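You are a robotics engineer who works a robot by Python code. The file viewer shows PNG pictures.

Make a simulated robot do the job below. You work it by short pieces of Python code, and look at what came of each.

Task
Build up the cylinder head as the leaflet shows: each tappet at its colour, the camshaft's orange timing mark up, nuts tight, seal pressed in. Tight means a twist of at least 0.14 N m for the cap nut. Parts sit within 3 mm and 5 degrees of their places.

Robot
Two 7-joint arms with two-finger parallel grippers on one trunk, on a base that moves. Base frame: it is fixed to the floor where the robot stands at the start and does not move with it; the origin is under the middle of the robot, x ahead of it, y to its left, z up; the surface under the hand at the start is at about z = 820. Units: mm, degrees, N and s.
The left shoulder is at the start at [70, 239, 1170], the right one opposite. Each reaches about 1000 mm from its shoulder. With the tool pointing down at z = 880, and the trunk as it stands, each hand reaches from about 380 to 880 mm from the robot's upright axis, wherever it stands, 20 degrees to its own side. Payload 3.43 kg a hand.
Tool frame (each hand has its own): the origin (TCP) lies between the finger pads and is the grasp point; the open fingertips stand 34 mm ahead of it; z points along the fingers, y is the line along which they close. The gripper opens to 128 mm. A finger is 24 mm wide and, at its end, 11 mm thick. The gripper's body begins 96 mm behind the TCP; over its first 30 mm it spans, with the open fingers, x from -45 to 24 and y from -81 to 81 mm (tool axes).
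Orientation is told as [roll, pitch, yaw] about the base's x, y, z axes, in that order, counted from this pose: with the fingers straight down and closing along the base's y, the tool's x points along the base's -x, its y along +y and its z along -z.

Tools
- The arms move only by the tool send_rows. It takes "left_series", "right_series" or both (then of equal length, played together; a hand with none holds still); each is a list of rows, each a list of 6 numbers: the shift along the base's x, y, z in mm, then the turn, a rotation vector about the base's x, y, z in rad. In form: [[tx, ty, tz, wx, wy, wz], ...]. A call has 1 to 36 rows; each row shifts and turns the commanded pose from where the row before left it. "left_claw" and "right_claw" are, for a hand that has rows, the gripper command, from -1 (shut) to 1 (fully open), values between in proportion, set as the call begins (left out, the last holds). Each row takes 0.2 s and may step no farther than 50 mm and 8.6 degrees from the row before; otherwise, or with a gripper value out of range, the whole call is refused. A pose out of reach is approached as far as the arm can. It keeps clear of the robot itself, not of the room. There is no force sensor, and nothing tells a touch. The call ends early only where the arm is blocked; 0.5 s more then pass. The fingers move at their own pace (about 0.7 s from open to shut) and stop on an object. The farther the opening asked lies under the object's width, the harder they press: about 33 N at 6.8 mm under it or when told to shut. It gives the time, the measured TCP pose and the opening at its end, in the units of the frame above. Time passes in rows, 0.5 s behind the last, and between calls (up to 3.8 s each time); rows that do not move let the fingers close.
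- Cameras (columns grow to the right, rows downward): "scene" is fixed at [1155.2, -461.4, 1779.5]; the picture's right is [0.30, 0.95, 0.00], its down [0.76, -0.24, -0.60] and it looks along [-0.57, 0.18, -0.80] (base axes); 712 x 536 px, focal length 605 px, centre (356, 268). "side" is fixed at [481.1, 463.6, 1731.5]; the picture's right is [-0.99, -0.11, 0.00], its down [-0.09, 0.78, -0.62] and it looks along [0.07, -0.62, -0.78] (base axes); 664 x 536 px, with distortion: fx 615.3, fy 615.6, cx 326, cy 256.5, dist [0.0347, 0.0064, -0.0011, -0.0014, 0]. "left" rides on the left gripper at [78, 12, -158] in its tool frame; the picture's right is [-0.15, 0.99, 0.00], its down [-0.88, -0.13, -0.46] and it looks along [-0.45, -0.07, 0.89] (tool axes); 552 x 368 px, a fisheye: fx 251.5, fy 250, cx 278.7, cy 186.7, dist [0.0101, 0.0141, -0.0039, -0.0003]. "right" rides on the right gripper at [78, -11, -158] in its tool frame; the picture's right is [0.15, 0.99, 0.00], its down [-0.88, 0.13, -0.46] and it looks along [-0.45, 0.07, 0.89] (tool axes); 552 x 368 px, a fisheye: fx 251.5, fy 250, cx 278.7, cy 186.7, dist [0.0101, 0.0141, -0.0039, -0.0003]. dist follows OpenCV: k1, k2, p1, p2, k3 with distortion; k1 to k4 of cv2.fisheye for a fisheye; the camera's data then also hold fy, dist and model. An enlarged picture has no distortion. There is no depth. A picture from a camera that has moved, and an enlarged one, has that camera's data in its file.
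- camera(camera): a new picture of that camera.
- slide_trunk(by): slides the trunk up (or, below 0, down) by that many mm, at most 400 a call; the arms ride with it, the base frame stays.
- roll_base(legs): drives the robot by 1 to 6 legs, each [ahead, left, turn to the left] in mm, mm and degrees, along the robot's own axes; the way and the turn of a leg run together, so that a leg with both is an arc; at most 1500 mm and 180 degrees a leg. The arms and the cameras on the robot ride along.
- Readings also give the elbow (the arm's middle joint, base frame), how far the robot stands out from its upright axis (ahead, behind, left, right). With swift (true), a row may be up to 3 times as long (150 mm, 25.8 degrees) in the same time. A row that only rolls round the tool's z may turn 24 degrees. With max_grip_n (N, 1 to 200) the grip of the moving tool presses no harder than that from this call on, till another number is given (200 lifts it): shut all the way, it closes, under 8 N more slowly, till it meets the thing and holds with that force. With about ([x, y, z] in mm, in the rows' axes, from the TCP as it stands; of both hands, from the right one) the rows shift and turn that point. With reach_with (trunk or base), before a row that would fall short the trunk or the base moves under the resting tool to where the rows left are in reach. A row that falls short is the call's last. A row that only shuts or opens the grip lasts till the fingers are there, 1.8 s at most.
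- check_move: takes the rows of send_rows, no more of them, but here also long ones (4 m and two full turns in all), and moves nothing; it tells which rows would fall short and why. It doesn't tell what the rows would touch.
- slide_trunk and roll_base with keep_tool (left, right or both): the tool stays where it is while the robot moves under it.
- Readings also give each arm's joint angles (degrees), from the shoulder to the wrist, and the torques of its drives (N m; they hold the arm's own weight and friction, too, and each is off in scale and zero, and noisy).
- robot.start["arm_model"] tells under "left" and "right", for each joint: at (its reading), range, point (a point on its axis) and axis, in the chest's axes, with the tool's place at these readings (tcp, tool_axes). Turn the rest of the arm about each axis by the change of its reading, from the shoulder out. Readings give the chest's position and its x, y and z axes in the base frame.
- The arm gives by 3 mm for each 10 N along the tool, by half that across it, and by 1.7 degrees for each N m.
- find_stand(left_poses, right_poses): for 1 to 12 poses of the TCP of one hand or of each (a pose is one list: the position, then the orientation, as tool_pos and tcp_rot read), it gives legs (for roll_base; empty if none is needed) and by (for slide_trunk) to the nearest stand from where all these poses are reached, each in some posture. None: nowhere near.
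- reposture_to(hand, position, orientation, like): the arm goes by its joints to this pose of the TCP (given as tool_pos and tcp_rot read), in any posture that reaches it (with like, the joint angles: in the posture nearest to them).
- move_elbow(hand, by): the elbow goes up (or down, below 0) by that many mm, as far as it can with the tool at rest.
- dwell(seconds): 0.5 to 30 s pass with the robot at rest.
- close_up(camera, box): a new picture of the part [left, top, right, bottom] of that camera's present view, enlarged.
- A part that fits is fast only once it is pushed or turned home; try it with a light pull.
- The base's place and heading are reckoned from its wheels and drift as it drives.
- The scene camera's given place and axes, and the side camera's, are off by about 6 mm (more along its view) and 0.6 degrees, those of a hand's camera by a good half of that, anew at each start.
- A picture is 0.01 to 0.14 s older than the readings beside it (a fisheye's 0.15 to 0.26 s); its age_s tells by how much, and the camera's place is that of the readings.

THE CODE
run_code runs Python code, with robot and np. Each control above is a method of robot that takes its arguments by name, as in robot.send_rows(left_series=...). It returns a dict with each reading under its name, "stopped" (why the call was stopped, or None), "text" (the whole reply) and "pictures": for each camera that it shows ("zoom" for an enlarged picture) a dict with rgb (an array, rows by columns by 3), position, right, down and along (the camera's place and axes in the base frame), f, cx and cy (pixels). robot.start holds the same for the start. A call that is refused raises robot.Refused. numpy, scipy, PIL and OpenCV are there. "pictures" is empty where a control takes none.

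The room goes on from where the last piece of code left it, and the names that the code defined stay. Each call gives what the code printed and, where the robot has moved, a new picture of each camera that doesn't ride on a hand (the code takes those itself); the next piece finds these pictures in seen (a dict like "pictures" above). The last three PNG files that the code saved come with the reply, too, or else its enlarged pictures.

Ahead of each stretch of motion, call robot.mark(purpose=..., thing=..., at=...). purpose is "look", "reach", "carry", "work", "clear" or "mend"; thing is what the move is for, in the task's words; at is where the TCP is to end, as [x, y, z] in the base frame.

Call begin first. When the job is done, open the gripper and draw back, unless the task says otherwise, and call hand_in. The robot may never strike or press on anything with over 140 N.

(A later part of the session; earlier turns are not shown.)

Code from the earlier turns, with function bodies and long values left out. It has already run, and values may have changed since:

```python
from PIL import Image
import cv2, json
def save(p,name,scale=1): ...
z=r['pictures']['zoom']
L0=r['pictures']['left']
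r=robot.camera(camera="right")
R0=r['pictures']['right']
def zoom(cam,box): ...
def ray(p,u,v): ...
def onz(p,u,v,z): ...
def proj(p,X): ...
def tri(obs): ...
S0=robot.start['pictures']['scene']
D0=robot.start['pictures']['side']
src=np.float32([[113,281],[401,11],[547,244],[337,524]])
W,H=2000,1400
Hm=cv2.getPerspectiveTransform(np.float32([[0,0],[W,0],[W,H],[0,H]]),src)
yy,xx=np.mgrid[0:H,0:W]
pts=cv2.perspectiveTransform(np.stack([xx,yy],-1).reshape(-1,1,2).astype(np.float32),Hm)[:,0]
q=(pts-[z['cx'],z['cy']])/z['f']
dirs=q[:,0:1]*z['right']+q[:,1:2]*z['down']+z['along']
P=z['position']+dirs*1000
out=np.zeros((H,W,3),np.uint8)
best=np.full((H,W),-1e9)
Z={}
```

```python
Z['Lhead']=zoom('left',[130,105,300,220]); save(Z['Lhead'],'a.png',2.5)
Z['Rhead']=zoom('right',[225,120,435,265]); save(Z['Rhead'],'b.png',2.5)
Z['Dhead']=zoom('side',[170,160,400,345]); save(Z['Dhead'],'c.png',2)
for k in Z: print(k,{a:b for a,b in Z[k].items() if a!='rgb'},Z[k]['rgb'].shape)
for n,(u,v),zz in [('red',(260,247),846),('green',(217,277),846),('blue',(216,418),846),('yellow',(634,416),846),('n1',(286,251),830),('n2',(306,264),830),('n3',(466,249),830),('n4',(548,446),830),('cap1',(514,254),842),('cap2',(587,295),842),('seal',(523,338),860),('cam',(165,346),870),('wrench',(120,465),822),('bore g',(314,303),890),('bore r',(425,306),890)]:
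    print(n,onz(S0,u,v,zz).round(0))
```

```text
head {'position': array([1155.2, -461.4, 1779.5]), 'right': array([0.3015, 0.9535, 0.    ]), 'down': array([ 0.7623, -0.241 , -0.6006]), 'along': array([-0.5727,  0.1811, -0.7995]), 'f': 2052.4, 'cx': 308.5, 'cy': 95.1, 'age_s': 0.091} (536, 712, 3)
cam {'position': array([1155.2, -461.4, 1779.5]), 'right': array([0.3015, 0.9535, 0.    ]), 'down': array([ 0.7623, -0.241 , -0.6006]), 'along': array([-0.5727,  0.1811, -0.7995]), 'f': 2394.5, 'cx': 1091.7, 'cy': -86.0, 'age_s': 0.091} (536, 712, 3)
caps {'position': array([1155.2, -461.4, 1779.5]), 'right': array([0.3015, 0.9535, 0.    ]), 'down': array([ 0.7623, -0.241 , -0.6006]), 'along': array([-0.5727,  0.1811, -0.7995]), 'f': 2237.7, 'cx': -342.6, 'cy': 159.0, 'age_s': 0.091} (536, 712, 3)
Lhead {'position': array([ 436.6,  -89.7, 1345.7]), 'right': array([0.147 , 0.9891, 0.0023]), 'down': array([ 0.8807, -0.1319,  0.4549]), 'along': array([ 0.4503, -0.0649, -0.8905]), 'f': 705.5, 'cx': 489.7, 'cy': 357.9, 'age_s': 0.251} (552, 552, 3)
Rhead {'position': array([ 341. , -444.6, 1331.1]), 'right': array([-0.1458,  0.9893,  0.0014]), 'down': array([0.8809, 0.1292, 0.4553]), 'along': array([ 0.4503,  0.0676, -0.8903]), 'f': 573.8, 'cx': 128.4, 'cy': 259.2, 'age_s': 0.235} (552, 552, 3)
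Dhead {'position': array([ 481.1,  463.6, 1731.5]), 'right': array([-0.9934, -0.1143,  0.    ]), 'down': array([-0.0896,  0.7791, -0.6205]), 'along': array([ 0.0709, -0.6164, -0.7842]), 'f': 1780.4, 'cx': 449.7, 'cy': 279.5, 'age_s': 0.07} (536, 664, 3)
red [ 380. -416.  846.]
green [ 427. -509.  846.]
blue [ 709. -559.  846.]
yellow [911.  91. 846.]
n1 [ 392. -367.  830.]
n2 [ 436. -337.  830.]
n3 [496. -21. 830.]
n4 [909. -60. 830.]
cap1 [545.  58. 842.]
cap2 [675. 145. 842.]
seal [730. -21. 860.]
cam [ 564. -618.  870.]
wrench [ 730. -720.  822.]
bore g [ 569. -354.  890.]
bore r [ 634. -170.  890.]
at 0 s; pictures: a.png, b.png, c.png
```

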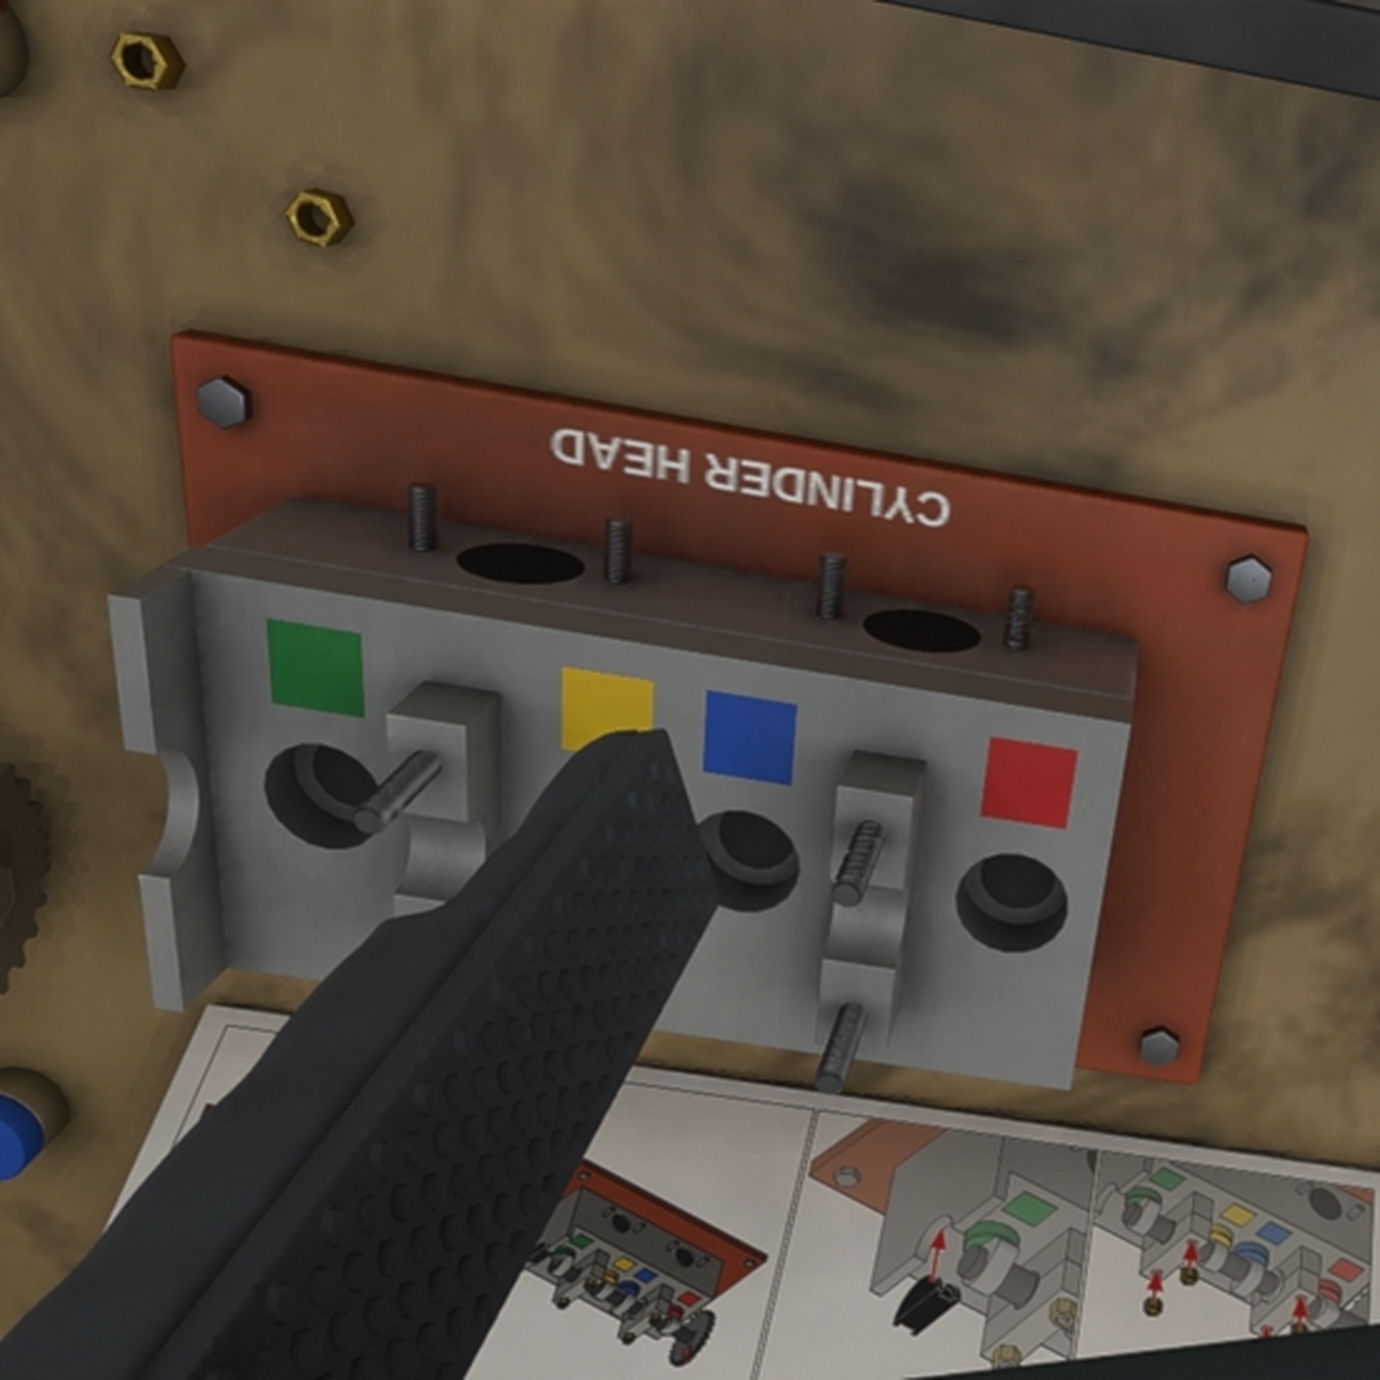

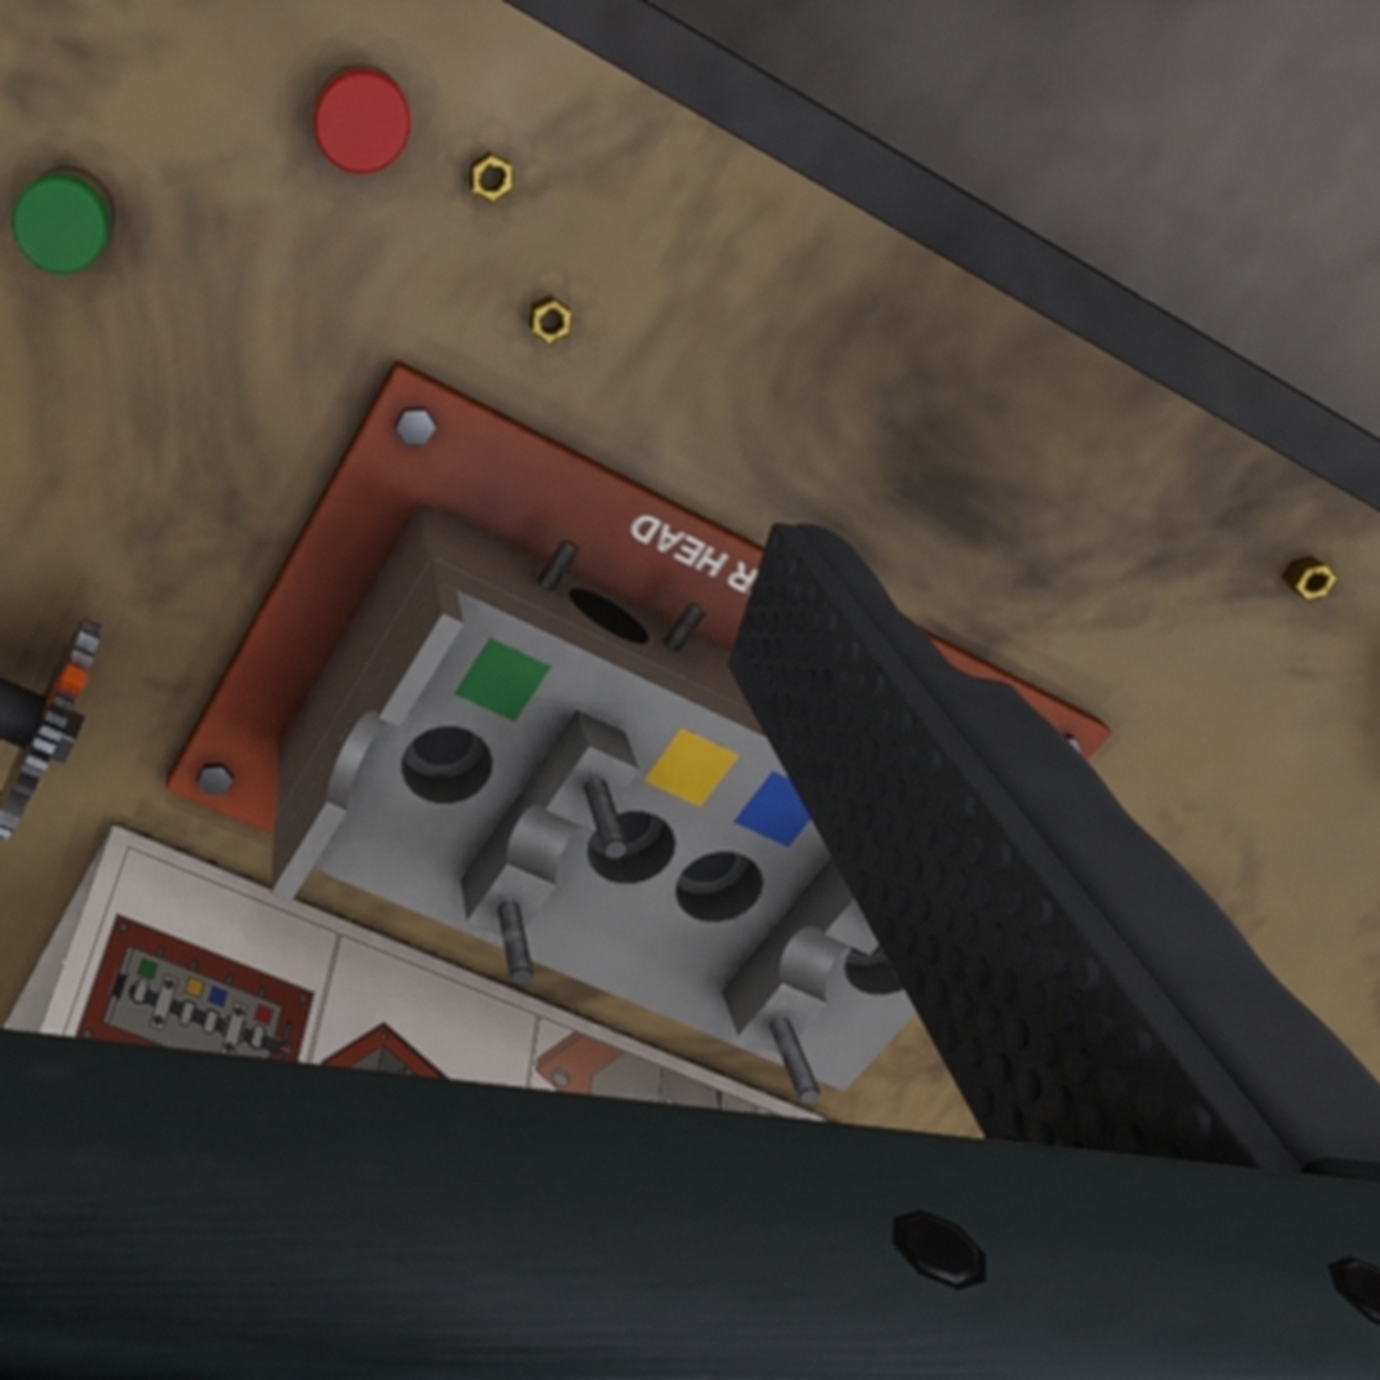

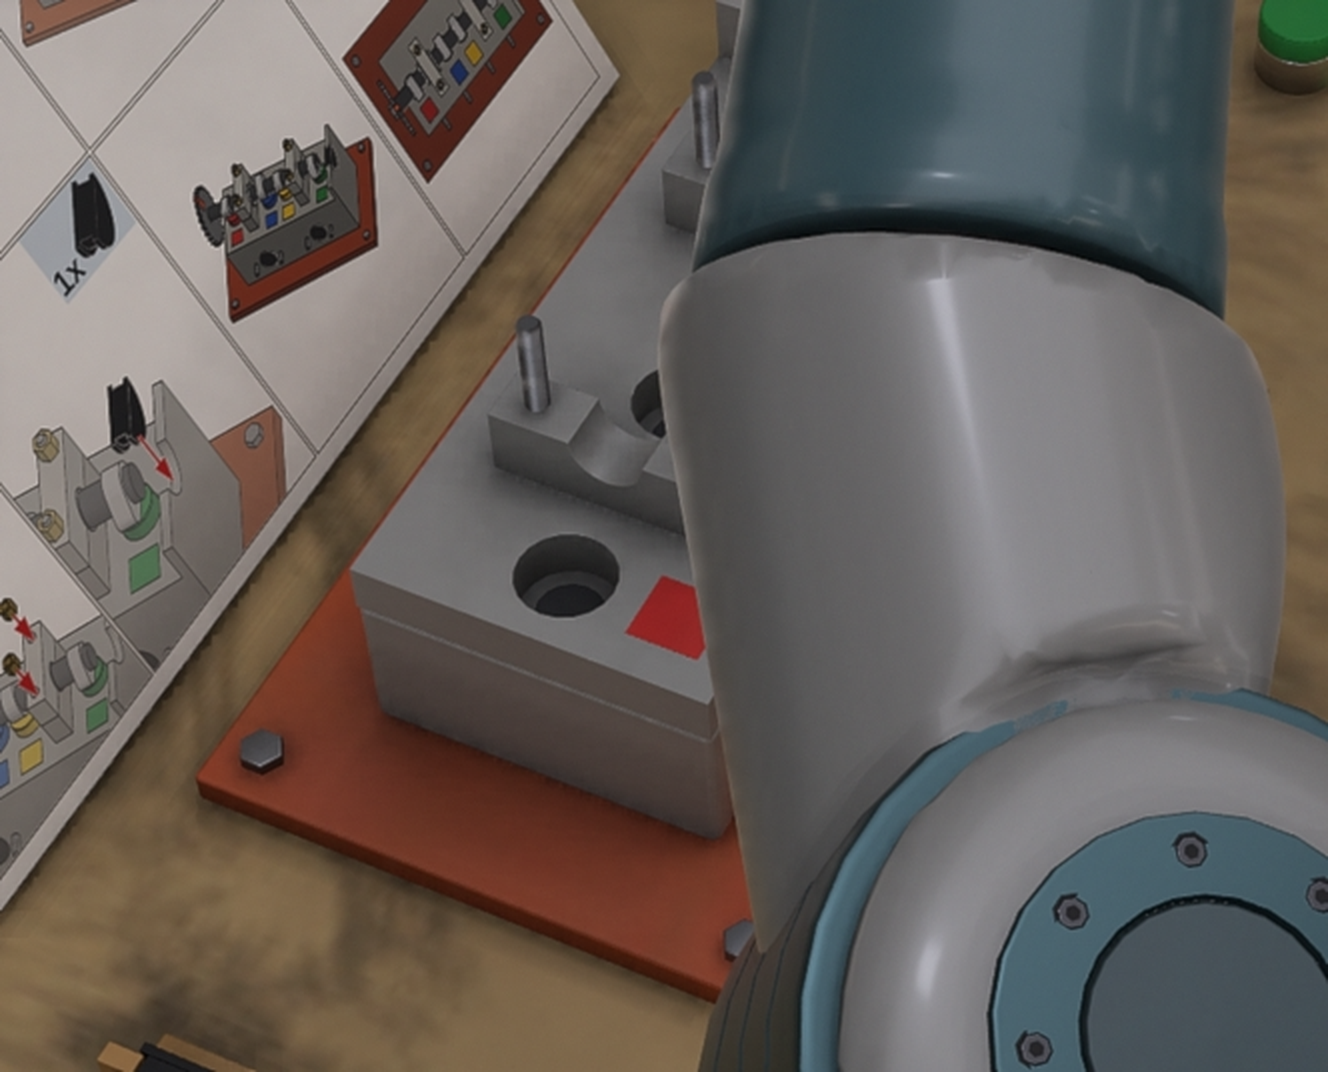

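```python
def mosaic(ps,name,scale=1,cols=2):
    ims=[Image.fromarray(np.asarray(p['rgb'] if isinstance(p,dict) else p).astype(np.uint8)) for p in ps]
    ims=[im.resize((int(im.width*scale),int(im.height*scale)),Image.LANCZOS) for im in ims]
    w=max(i.width for i in ims);h=max(i.height for i in ims)
    rows=(len(ims)+cols-1)//cols
    M=Image.new('RGB',(w*cols,h*rows))
    for k,im in enumerate(ims): M.paste(im,((k%cols)*w,(k//cols)*h))
    M.save(name); return w,h
def bright(p,g=0.55):
    return (255*(np.asarray(p['rgb'] if isinstance(p,dict) else p)/255.)**g).astype(np.uint8)
Z['sR']=zoom('scene',[140,40,300,160]); Z['sL']=zoom('scene',[390,40,550,160])
mosaic([bright(Z['sR']),bright(Z['sL'])],'a.png',1.4,2)
Z['Lf1']=zoom('left',[150,130,242,222]); Z['Lf2']=zoom('left',[320,110,412,202])
Z['Rf1']=zoom('right',[140,110,232,202]); Z['Rf2']=zoom('right',[320,130,412,222])
print(mosaic([bright(Z[k]) for k in ('Lf1','Lf2','Rf1','Rf2')],'b.png',1.5,2))
Z['Dhand']=zoom('side',[380,0,490,110]); save({'rgb':bright(Z['Dhand'])},'c.png',1.5)
```

```text
(828, 828)
at 0 s; pictures: a.png, b.png, c.png
```

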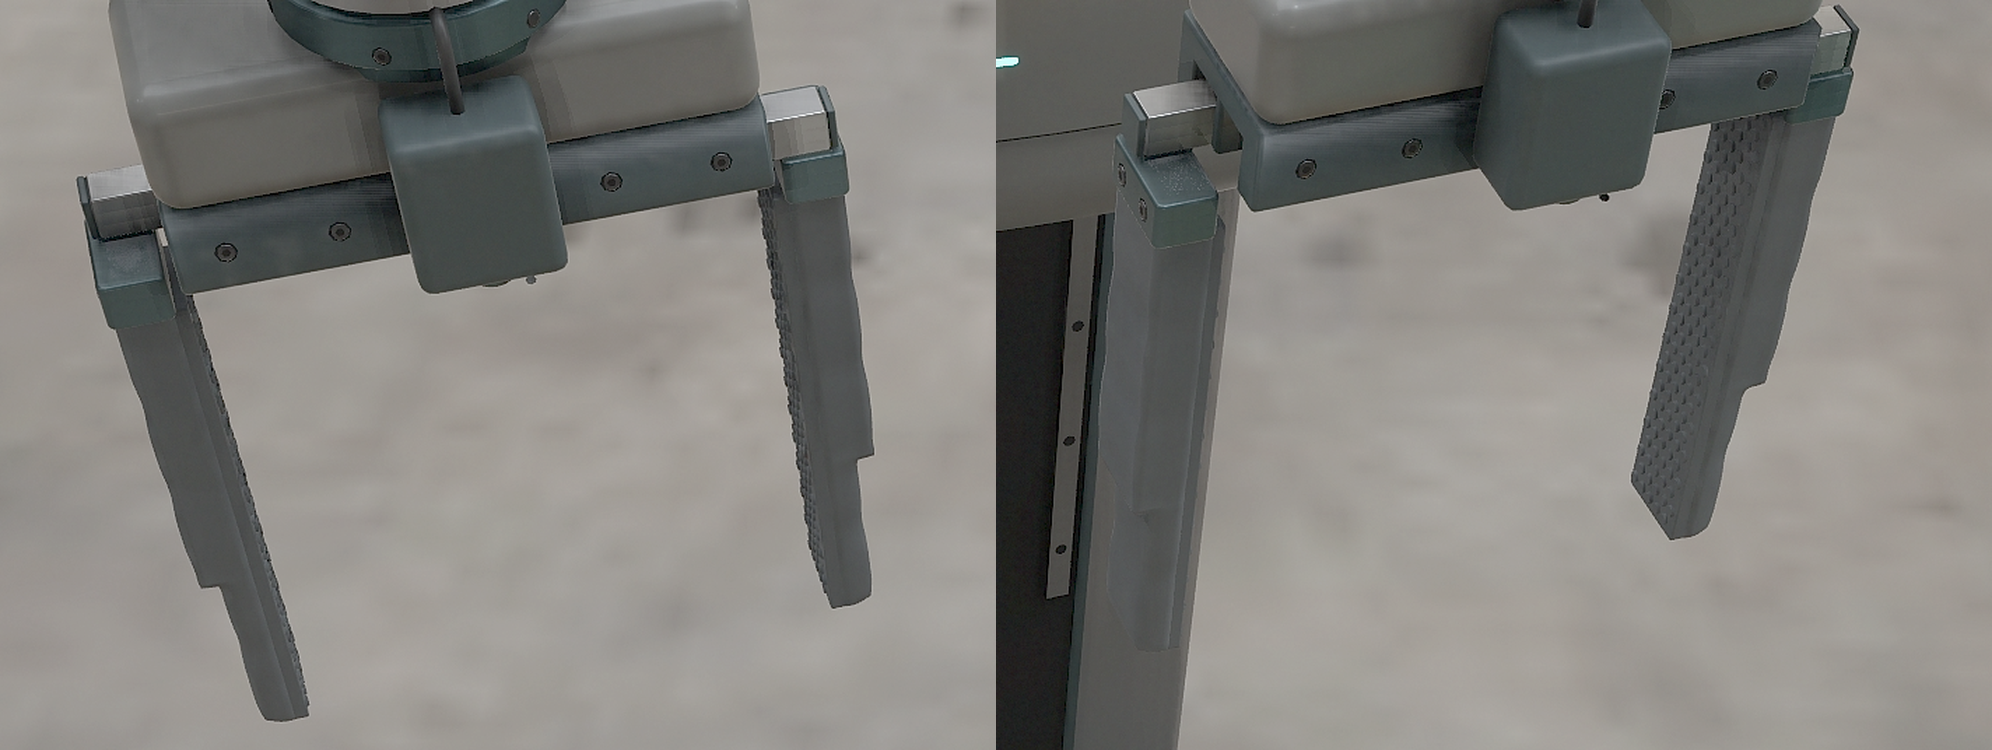

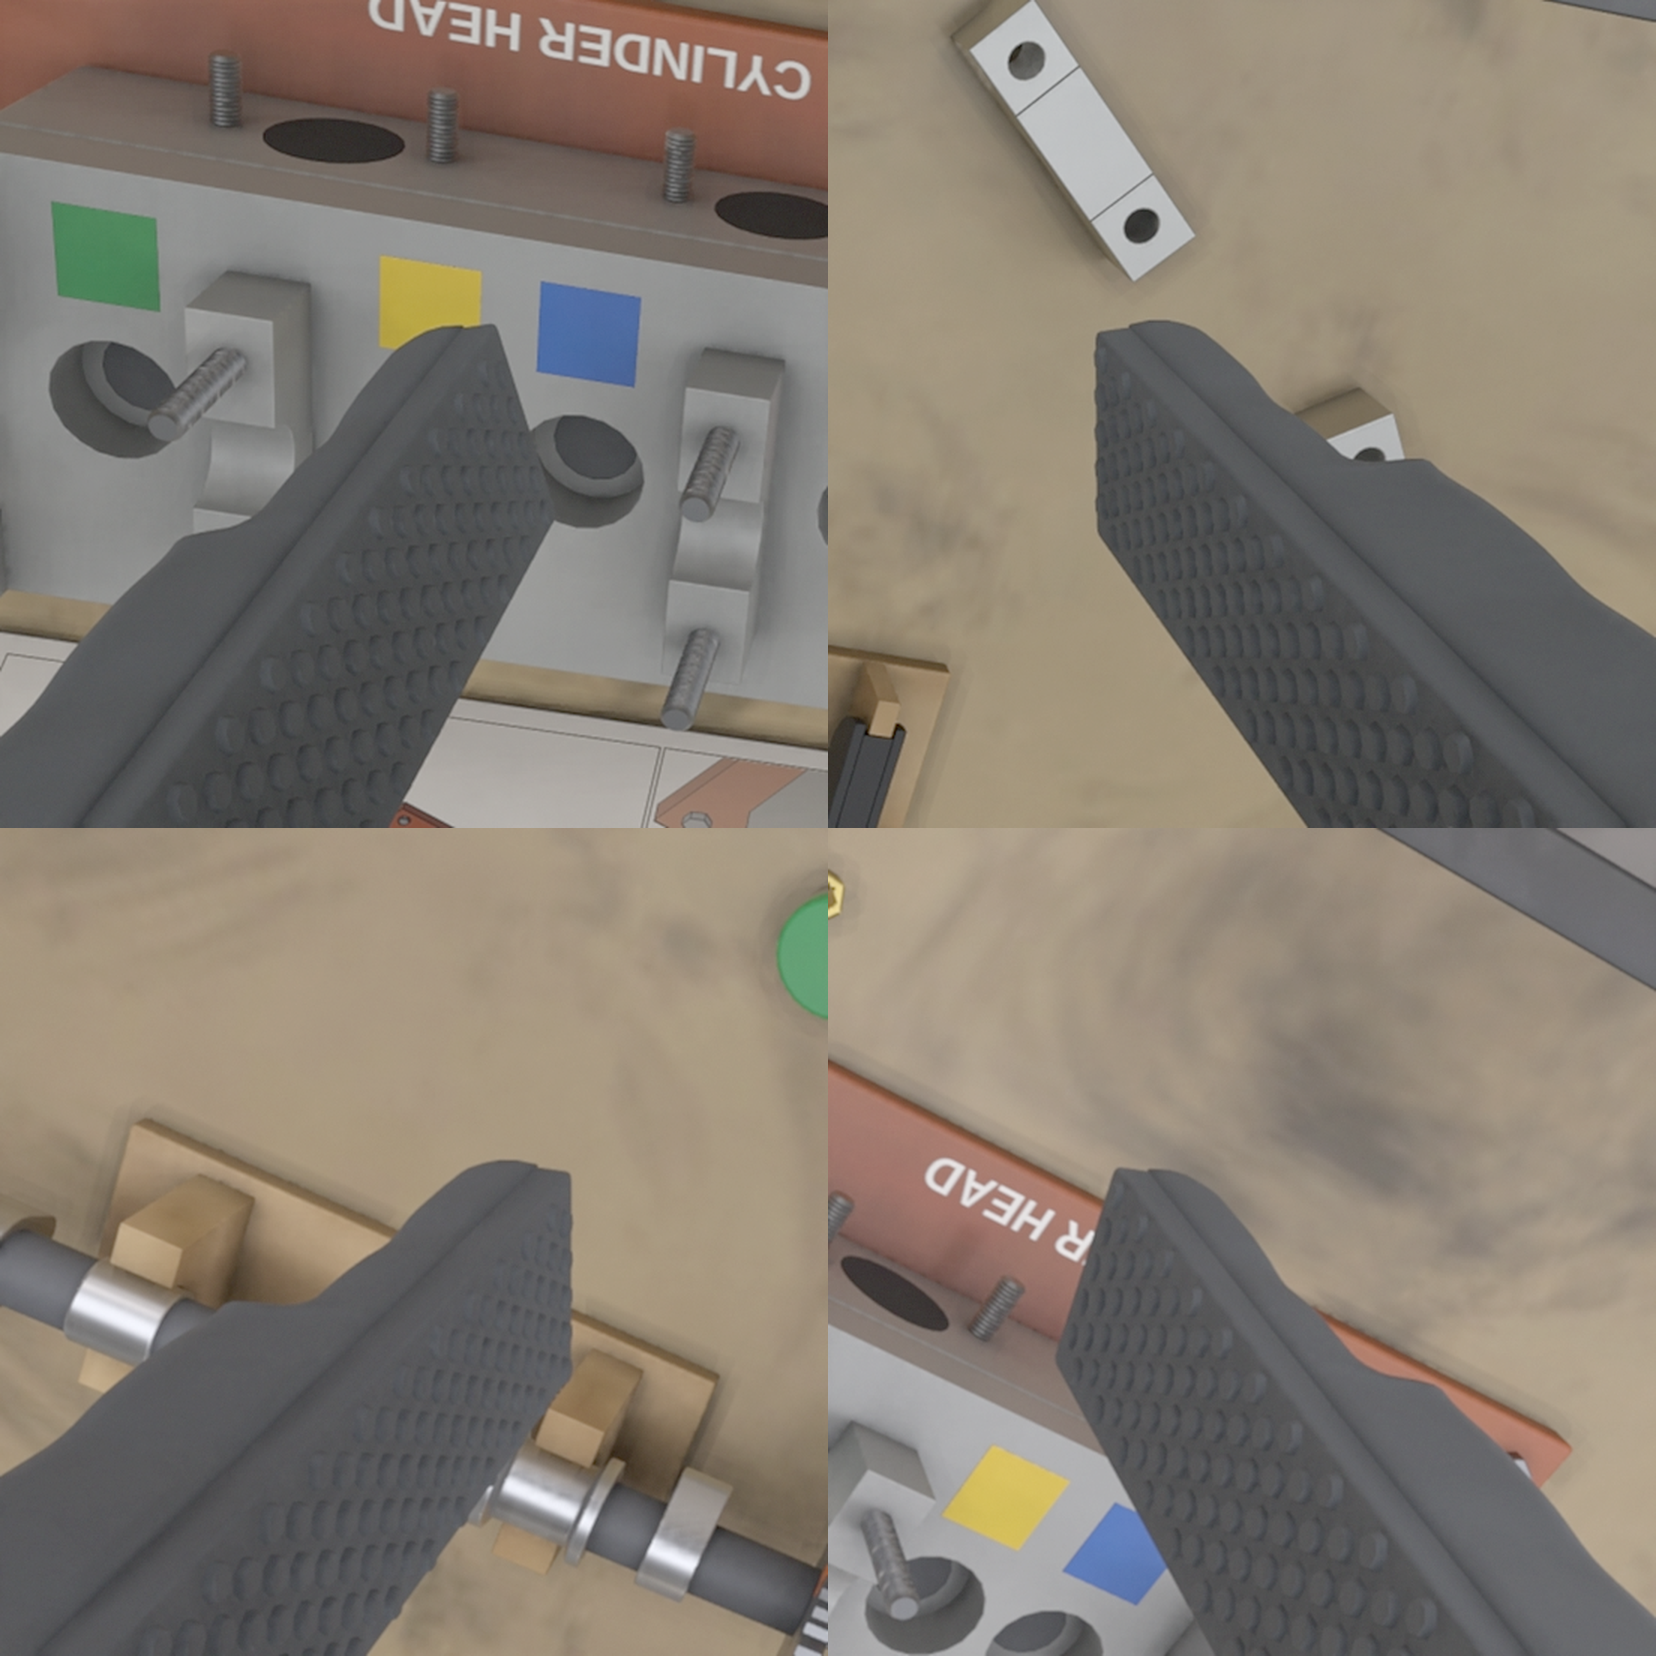

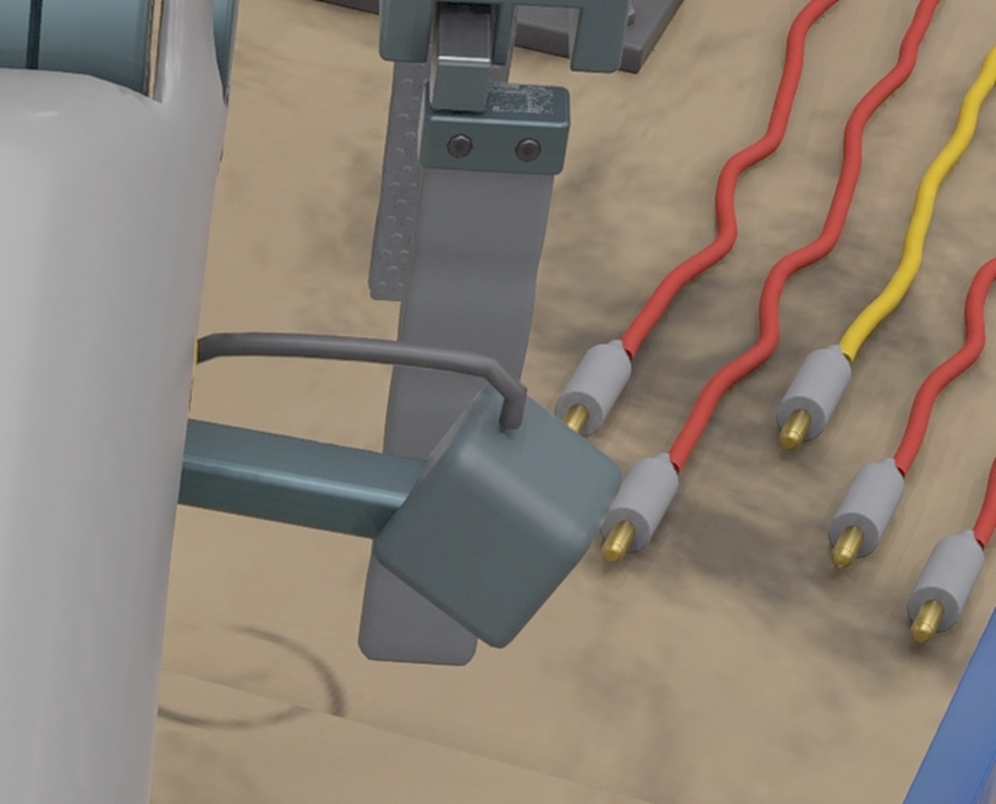

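```python
from scipy.spatial.transform import Rotation as Rot
from scipy.optimize import least_squares
R0m=np.diag([-1.,1,-1])
def rpy2R(r): return Rot.from_euler('xyz',r,degrees=True).as_matrix()@R0m
def R2rpy(R): return Rot.from_matrix(R@R0m.T).as_euler('xyz',degrees=True)
def camR(p):
    M=np.stack([p['right'],p['down'],p['along']],1).astype(float); U,_,Vt=np.linalg.svd(M); return U@Vt
st0=robot.start
MOUNT={}
for h,p in (('left',L0),('right',R0)):
    Rt=rpy2R(st0[h+'_tcp_rot']); MOUNT[h]=(Rt.T@camR(p),Rt.T@(p['position']-np.array(st0[h+'_tool_pos'])))
    print(h,MOUNT[h][0].T.round(4),MOUNT[h][1].round(2))
# stations: resting tool poses
ST={}
def station(name,h,r):
    ST[name]=dict(h=h,p=np.array(r[h+'_tool_pos'],float),R=rpy2R(r[h+'_tcp_rot']),w=r[h+'_width']); return name
station('L0','left',st0); station('R0','right',st0)
PIC={}
def reg(name,p,cam,st=None): PIC[name]=dict(p=p,cam=cam,st=st)
for k in ('head','cam','caps','sR','sL'): reg(k,Z[k],'scene')
for k in ('Dhead','Dhand'): reg(k,Z[k],'side')
for k in ('Lhead','Lf1','Lf2'): reg(k,Z[k],'left','L0')
for k in ('Rhead','Rf1','Rf2'): reg(k,Z[k],'right','R0')
PAR={}  # name -> [value, prior mean, prior sigma]
def par(n,v,s):
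    v=np.atleast_1d(np.array(v,float)); PAR[n]=[v.copy(),v.copy(),np.ones_like(v)*np.array(s,float)]
for c in ('scene','side'): par('c_'+c,np.zeros(6),[5,5,7,.5,.5,.5])
for c in ('left','right'): par('c_'+c,np.zeros(6),[3,3,4,.3,.3,.3])
def stpar(n): 
    if 's_'+n not in PAR: par('s_'+n,np.zeros(6),[.5,.5,.5,.1,.1,.1])
stpar('L0');stpar('R0')
par('H',[601,-262,890,-19.5],[50,50,50,10])
for n,v in dict(ba=20,bb=97,sc=60,sd=27,hs=58,hp=24,px=-37,ps=12,dx=60,dy=120,wy0=-126,wy1=-134,wh=30,wn=18,bx=85,by=150,bz=-55,by0=0).items(): par(n,v,20)
par('fx',11.5,1);par('fz',34,.7);par('fy',0,.5)
def V(): return {k:(v[0] if len(v[0])>1 else v[0][0]) for k,v in PAR.items()}
def Rz(a):
    a=np.radians(a);c,s=np.cos(a),np.sin(a);return np.array([[c,-s,0],[s,c,0],[0,0,1]])
def rv(d): return cv2.Rodrigues(np.radians(np.array(d,float)))[0]
def Hw(P,q): return P['H'][:3]+Rz(P['H'][3])@np.array(q,float)
def stpose(P,n):
    s=ST[n]; d=P.get('s_'+n,np.zeros(6)); return s['p']+d[:3], rv(d[3:])@s['R']
def campose(P,pic):
    p=pic['p']; o=np.array(p['position'],float); 
    if 'R' not in pic: pic['R']=camR(p)
    R=pic['R']
    if pic['st']:
        s=ST[pic['st']]; d=P.get('s_'+pic['st'],np.zeros(6)); dR=rv(d[3:])
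        o=s['p']+d[:3]+dR@(o-s['p']); R=dR@R
    d=P['c_'+pic['cam']]
    return o+R@d[:3], R@rv(d[3:])
def cal(name,P=None):
    pic=PIC[name]; o,R=campose(P or V(),pic); q=dict(pic['p']); q.update(position=o,right=R[:,0],down=R[:,1],along=R[:,2]); return q
PT={}
BY={'g':lambda P:-P['bb'],'y':lambda P:-P['ba'],'b':lambda P:P['ba'],'r':lambda P:P['bb']}
for c in 'gybr':
    PT['bore_'+c]=lambda P,c=c:Hw(P,[0,BY[c](P),0])
    for i,(sx,sy) in enumerate([(-1,-1),(-1,1),(1,1),(1,-1)]):
        PT['patch_%s%d'%(c,i)]=lambda P,c=c,sx=sx,sy=sy:Hw(P,[P['px']+sx*P['ps'],BY[c](P)+sy*P['ps'],0.2])
for c,sy in (('g',-1),('r',1)):
    for e,sx in (('n',-1),('f',1)):
        PT['stud_'+c+e]=lambda P,sx=sx,sy=sy:Hw(P,[sx*P['sd'],sy*P['sc'],P['hs']])
        PT['bolt_'+c+e]=lambda P,sx=sx,sy=sy:Hw(P,[sx*P['bx'],sy*P['by']+P['by0'],P['bz']])
for e,sx in (('n',-1),('f',1)):
    PT['deck_'+e]=lambda P,sx=sx:Hw(P,[sx*P['dx'],P['dy'],0])
    for io,k in (('i','wy0'),('o','wy1')):
        PT['wall_'+e+io]=lambda P,sx=sx,k=k:Hw(P,[sx*P['dx'],P[k],P['wh']])
        PT['notch_'+e+io]=lambda P,sx=sx,k=k:Hw(P,[sx*P['wn'],P[k],P['wh']])
def free(n,v,s=30):
    par('p_'+n,v,s); PT[n]=lambda P,n=n:P['p_'+n]
def tip(st,sx,sy):
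    def f(P):
        o,R=stpose(P,st); return o+R@np.array([sx*P['fx'],sy*(ST[st]['w']/2+P['fy']),P['fz']])
    return f
OBS=[]
def ob(pic,scale,d,off=(0,0),sig=1.):
    for n,(u,v) in d.items(): OBS.append((pic,n,(u-off[0])/scale,(v-off[1])/scale,sig))
def four(c,l): return {'patch_%s%d'%(c,i):x for i,x in enumerate(l) if x}
for n,v in dict(n1=[392,-367,830],n2=[436,-337,830],n3=[496,-21,830],tr=[380,-416,846],tg=[427,-509,846]).items(): free(n,v)
ob('head',2,{'stud_gn':(484,203),'stud_gf':(474,393),'stud_rn':(952,211),'stud_rf':(957,403),'bore_g':(335,433),'bore_y':(636,439),'bore_b':(787.5,442),'bore_r':(1090,448),
 **four('g',[(301,270),(394,271),(388,348),(296,346)]),**four('y',[(595,276),(687,277),(686,353),(592,351)]),**four('b',[(741,278),(834,280),(834,357),(740,355)]),**four('r',[(1035,284),(1129,286),(1132,363),(1039,361)]),
 'bolt_gf':(116,853),'bolt_rf':(1293,879),'bolt_rn':(1248,331),'n1':(141,78),'n2':(281,169),'n3':(1362,59),'deck_n':(1176,257),'deck_f':(1203,658),
 'wall_no':(198,180),'wall_ni':(226,181),'wall_fo':(156,582),'wall_fi':(187,583),'notch_no':(185,314),'notch_ni':(214,314),'notch_fo':(170,436),'notch_fi':(200,436)})
ob('Lhead',2.5,{'bolt_gn':(222,402),'bolt_rn':(1249,580),'bolt_rf':(1160,1048),**four('g',[(266,619),(361,634),(364,717),(272,702)]),**four('b',[(707,690),(797,705),(792,785),(704,771)]),**four('r',[(990,737),(1077,751),(1066,829),(981,815)]),
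 'bore_r':(1012,902),'stud_gn':(367,819),'stud_rn':(846,893),'stud_rf':(828,1081),'n1':(140,61),'n2':(314,217),'deck_n':(1131,722),'deck_f':(1071,1089),
 'wall_no':(109,595),'wall_ni':(141,599),'notch_no':(125,749),'notch_ni':(156,753),'notch_fo':(140,875),'notch_fi':(170,879),'wall_fo':(155,1007),'wall_fi':(184,1011)})
ob('Rhead',2.5,{'bolt_gn':(416,427),'bolt_gf':(214,780),**four('g',[(493,639),(551,666),(515,720),(455,693)]),**four('y',[(683,728),(739,754),(701,807),(644,780)]),'bore_g':(447,764),'bore_y':(631,847),'bore_b':(719,886),
 'stud_gn':(615,848),'stud_gf':(521,976),'stud_rf':(809,1096),'n1':(492,177),'n2':(551,321),'n3':(1316,582)})
ob('Dhead',2,{'bolt_rf':(262,746),'bore_r':(566,575),'stud_rf':(529,323),'stud_gf':(704,78),'deck_f':(351,570),**four('r',[None,(697,659),(626,633),(663,576)])})
for st in ('L0','R0'):
    for sx in (1,-1):
        for sy in (1,-1): PT['tip_%s_%d_%d'%(st,sx,sy)]=tip(st,sx,sy)
ob('Lf1',1.5,{'tip_L0_1_-1':(496,323),'tip_L0_-1_-1':(555,514)},sig=2)
ob('Lf2',1.5,{'tip_L0_1_1':(1096,332),'tip_L0_-1_1':(1098,530)},off=(828,0),sig=2)
ob('Rf1',1.5,{'tip_R0_1_-1':(571,1172),'tip_R0_-1_-1':(571,1373)},off=(0,828),sig=2)
ob('Rf2',1.5,{'tip_R0_1_1':(1114,1167),'tip_R0_-1_1':(1056,1357)},off=(828,828),sig=2)
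ob('sR',1.4,{'tip_R0_-1_-1':(309,715),'tip_R0_-1_1':(832,608)},sig=1.5)
ob('sL',1.4,{'tip_L0_-1_1':(1671,540),'tip_L0_1_1':(1631,481),'tip_L0_-1_-1':(1178,649)},off=(996,0),sig=1.5)
def solve(show=True,only=None,obs=None):
    obs=OBS if obs is None else obs
    keys=[k for k in PAR if only is None or k in only]; sizes=[len(PAR[k][0]) for k in keys]
    x0=np.concatenate([PAR[k][0] for k in keys]); m=np.concatenate([PAR[k][1] for k in keys]); s=np.concatenate([PAR[k][2] for k in keys])
    groups={}
    for o in obs: groups.setdefault(o[0],[]).append(o)
    base=V()
    def unpack(x):
        P=dict(base);i=0
        for k,n in zip(keys,sizes): P[k]=x[i:i+n] if n>1 else x[i]; i+=n
        return P
    def res(x):
        P=unpack(x); out=[]; cache={}
        for pn,l in groups.items():
            c=cal(pn,P)
            for o in l:
                if o[1] not in cache: cache[o[1]]=PT[o[1]](P)
            uv=proj(c,[cache[o[1]] for o in l])
            out.append(((uv-np.array([o[2:4] for o in l]))/np.array([[o[4]] for o in l])).ravel())
        return np.concatenate(out+[(x-m)/s])
    r=least_squares(res,x0,loss='soft_l1',f_scale=2,x_scale=np.minimum(s,1))
    i=0; cov=np.linalg.inv(r.jac.T@r.jac); sd=np.sqrt(np.diag(cov)); global SD; SD={}
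    for k,n in zip(keys,sizes): PAR[k][0]=r.x[i:i+n].copy(); SD[k]=sd[i:i+n]; i+=n
    i=0
    for pn,l in groups.items():
        e=r.fun[i:i+2*len(l)].reshape(-1,2); i+=2*len(l)
        if show: print(pn,len(l),'rms %.2f'%np.sqrt((e**2).mean()),[(o[1],x.round(1).tolist()) for o,x in zip(l,e) if np.hypot(*x)>2])
def show(*ks):
    for k in ks or PAR: print(k,PAR[k][0].round(2),SD.get(k,np.zeros(1)).round(2))
solve(); show()
```

```text
left [[-1.470e-01  9.891e-01 -8.000e-04]
 [-8.799e-01 -1.311e-01 -4.567e-01]
 [-4.518e-01 -6.640e-02  8.896e-01]] [  76.78   10.18 -158.55]
right [[ 0.1458  0.9893  0.0023]
 [-0.8801  0.1308 -0.4564]
 [-0.4518  0.0645  0.8898]] [  77.38  -10.15 -158.7 ]
head 40 rms 0.28 []
Lhead 31 rms 0.30 []
Rhead 19 rms 0.35 []
Dhead 8 rms 0.33 []
Lf1 2 rms 0.22 []
Lf2 2 rms 0.07 []
Rf1 2 rms 0.13 []
Rf2 2 rms 0.35 []
sR 2 rms 0.37 []
sL 3 rms 0.36 []
c_scene [ 1.39  3.3   4.75 -0.5  -0.19 -0.23] [2.28 2.53 2.18 0.15 0.13 0.09]
c_side [-0.88 -1.14 -5.8   0.33  0.1   0.26] [3.99 4.06 3.88 0.22 0.22 0.19]
c_left [ 1.07 -1.15 -4.07 -0.12  0.13  0.14] [0.6  0.69 0.98 0.16 0.14 0.1 ]
c_right [-0.08 -2.04  1.78  0.02  0.22 -0.12] [0.59 0.75 1.   0.18 0.14 0.11]
s_L0 [ 0.07 -0.2  -0.11  0.02 -0.02  0.  ] [0.46 0.49 0.46 0.09 0.1  0.09]
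s_R0 [-0.11  0.19  0.12  0.   -0.    0.02] [0.47 0.49 0.46 0.09 0.1  0.09]
H [ 623.83 -270.07  903.    -18.66] [0.72 0.58 1.3  0.11]
ba [19.] [0.15]
bb [95.18] [0.26]
sc [57.08] [0.22]
sd [28.02] [0.23]
hs [60.99] [0.42]
hp [24.] [20.]
px [-37.88] [0.18]
ps [11.93] [0.08]
dx [59.85] [0.23]
dy [120.2] [0.42]
wy0 [-125.43] [0.38]
wy1 [-132.88] [0.39]
wh [24.92] [0.38]
wn [18.27] [0.23]
bx [84.15] [0.33]
by [149.27] [0.45]
bz [-68.7] [0.57]
by0 [-0.06] [0.27]
fx [11.55] [0.12]
fz [33.96] [0.68]
fy [0.85] [0.23]
p_n1 [ 408.61 -373.99  827.36] [1.   0.79 1.9 ]
p_n2 [ 452.92 -343.26  827.33] [0.95 0.76 1.87]
p_n3 [508.11 -30.42 827.7 ] [1.19 1.27 2.23]
p_tr [ 380. -416.  846.] [30. 30. 30.]
p_tg [ 427. -509.  846.] [30. 30. 30.]
at 0 s; pictures: none, as the robot has not moved
```

```python
r=robot.camera(camera='left'); print(r['text']); print({k:v for k,v in r.items() if k not in('pictures','text')})
for k,cam,box in [('s_rg','scene',[195,222,315,312]),('s_blue','scene',[160,375,280,465]),('s_yel','scene',[530,380,660,478]),('s_seal','scene',[465,300,585,390])]:
    Z[k]=zoom(cam,box); reg(k,Z[k],cam)
print(mosaic([bright(Z[k],.8) for k in ('s_rg','s_blue','s_yel','s_seal')],'a.png',1.4,2))
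for k,cam,box in [('d_rg','side',[350,145,461,235]),('d_blue','side',[220,90,331,180]),('d_yel','side',[20,310,160,423]),('d_seal','side',[150,310,261,400])]:
    Z[k]=zoom(cam,box); reg(k,Z[k],cam)
print(mosaic([bright(Z[k],.8) for k in ('d_rg','d_blue','d_yel','d_seal')],'b.png',1.4,2))
for k,cam,box in [('d_caps','side',[175,370,325,491]),('s_leaf','scene',[215,280,590,536])]:
    Z[k]=zoom(cam,box); reg(k,Z[k],cam)
print(mosaic([bright(Z[k],.8) for k in ('d_caps','s_leaf')],'c.png',1.4,2))
```

```text
taken
{'stopped': None, 'taken': ''}
(996, 750)
(929, 750)
(996, 750)
at 0 s; pictures: a.png, b.png, c.png
```

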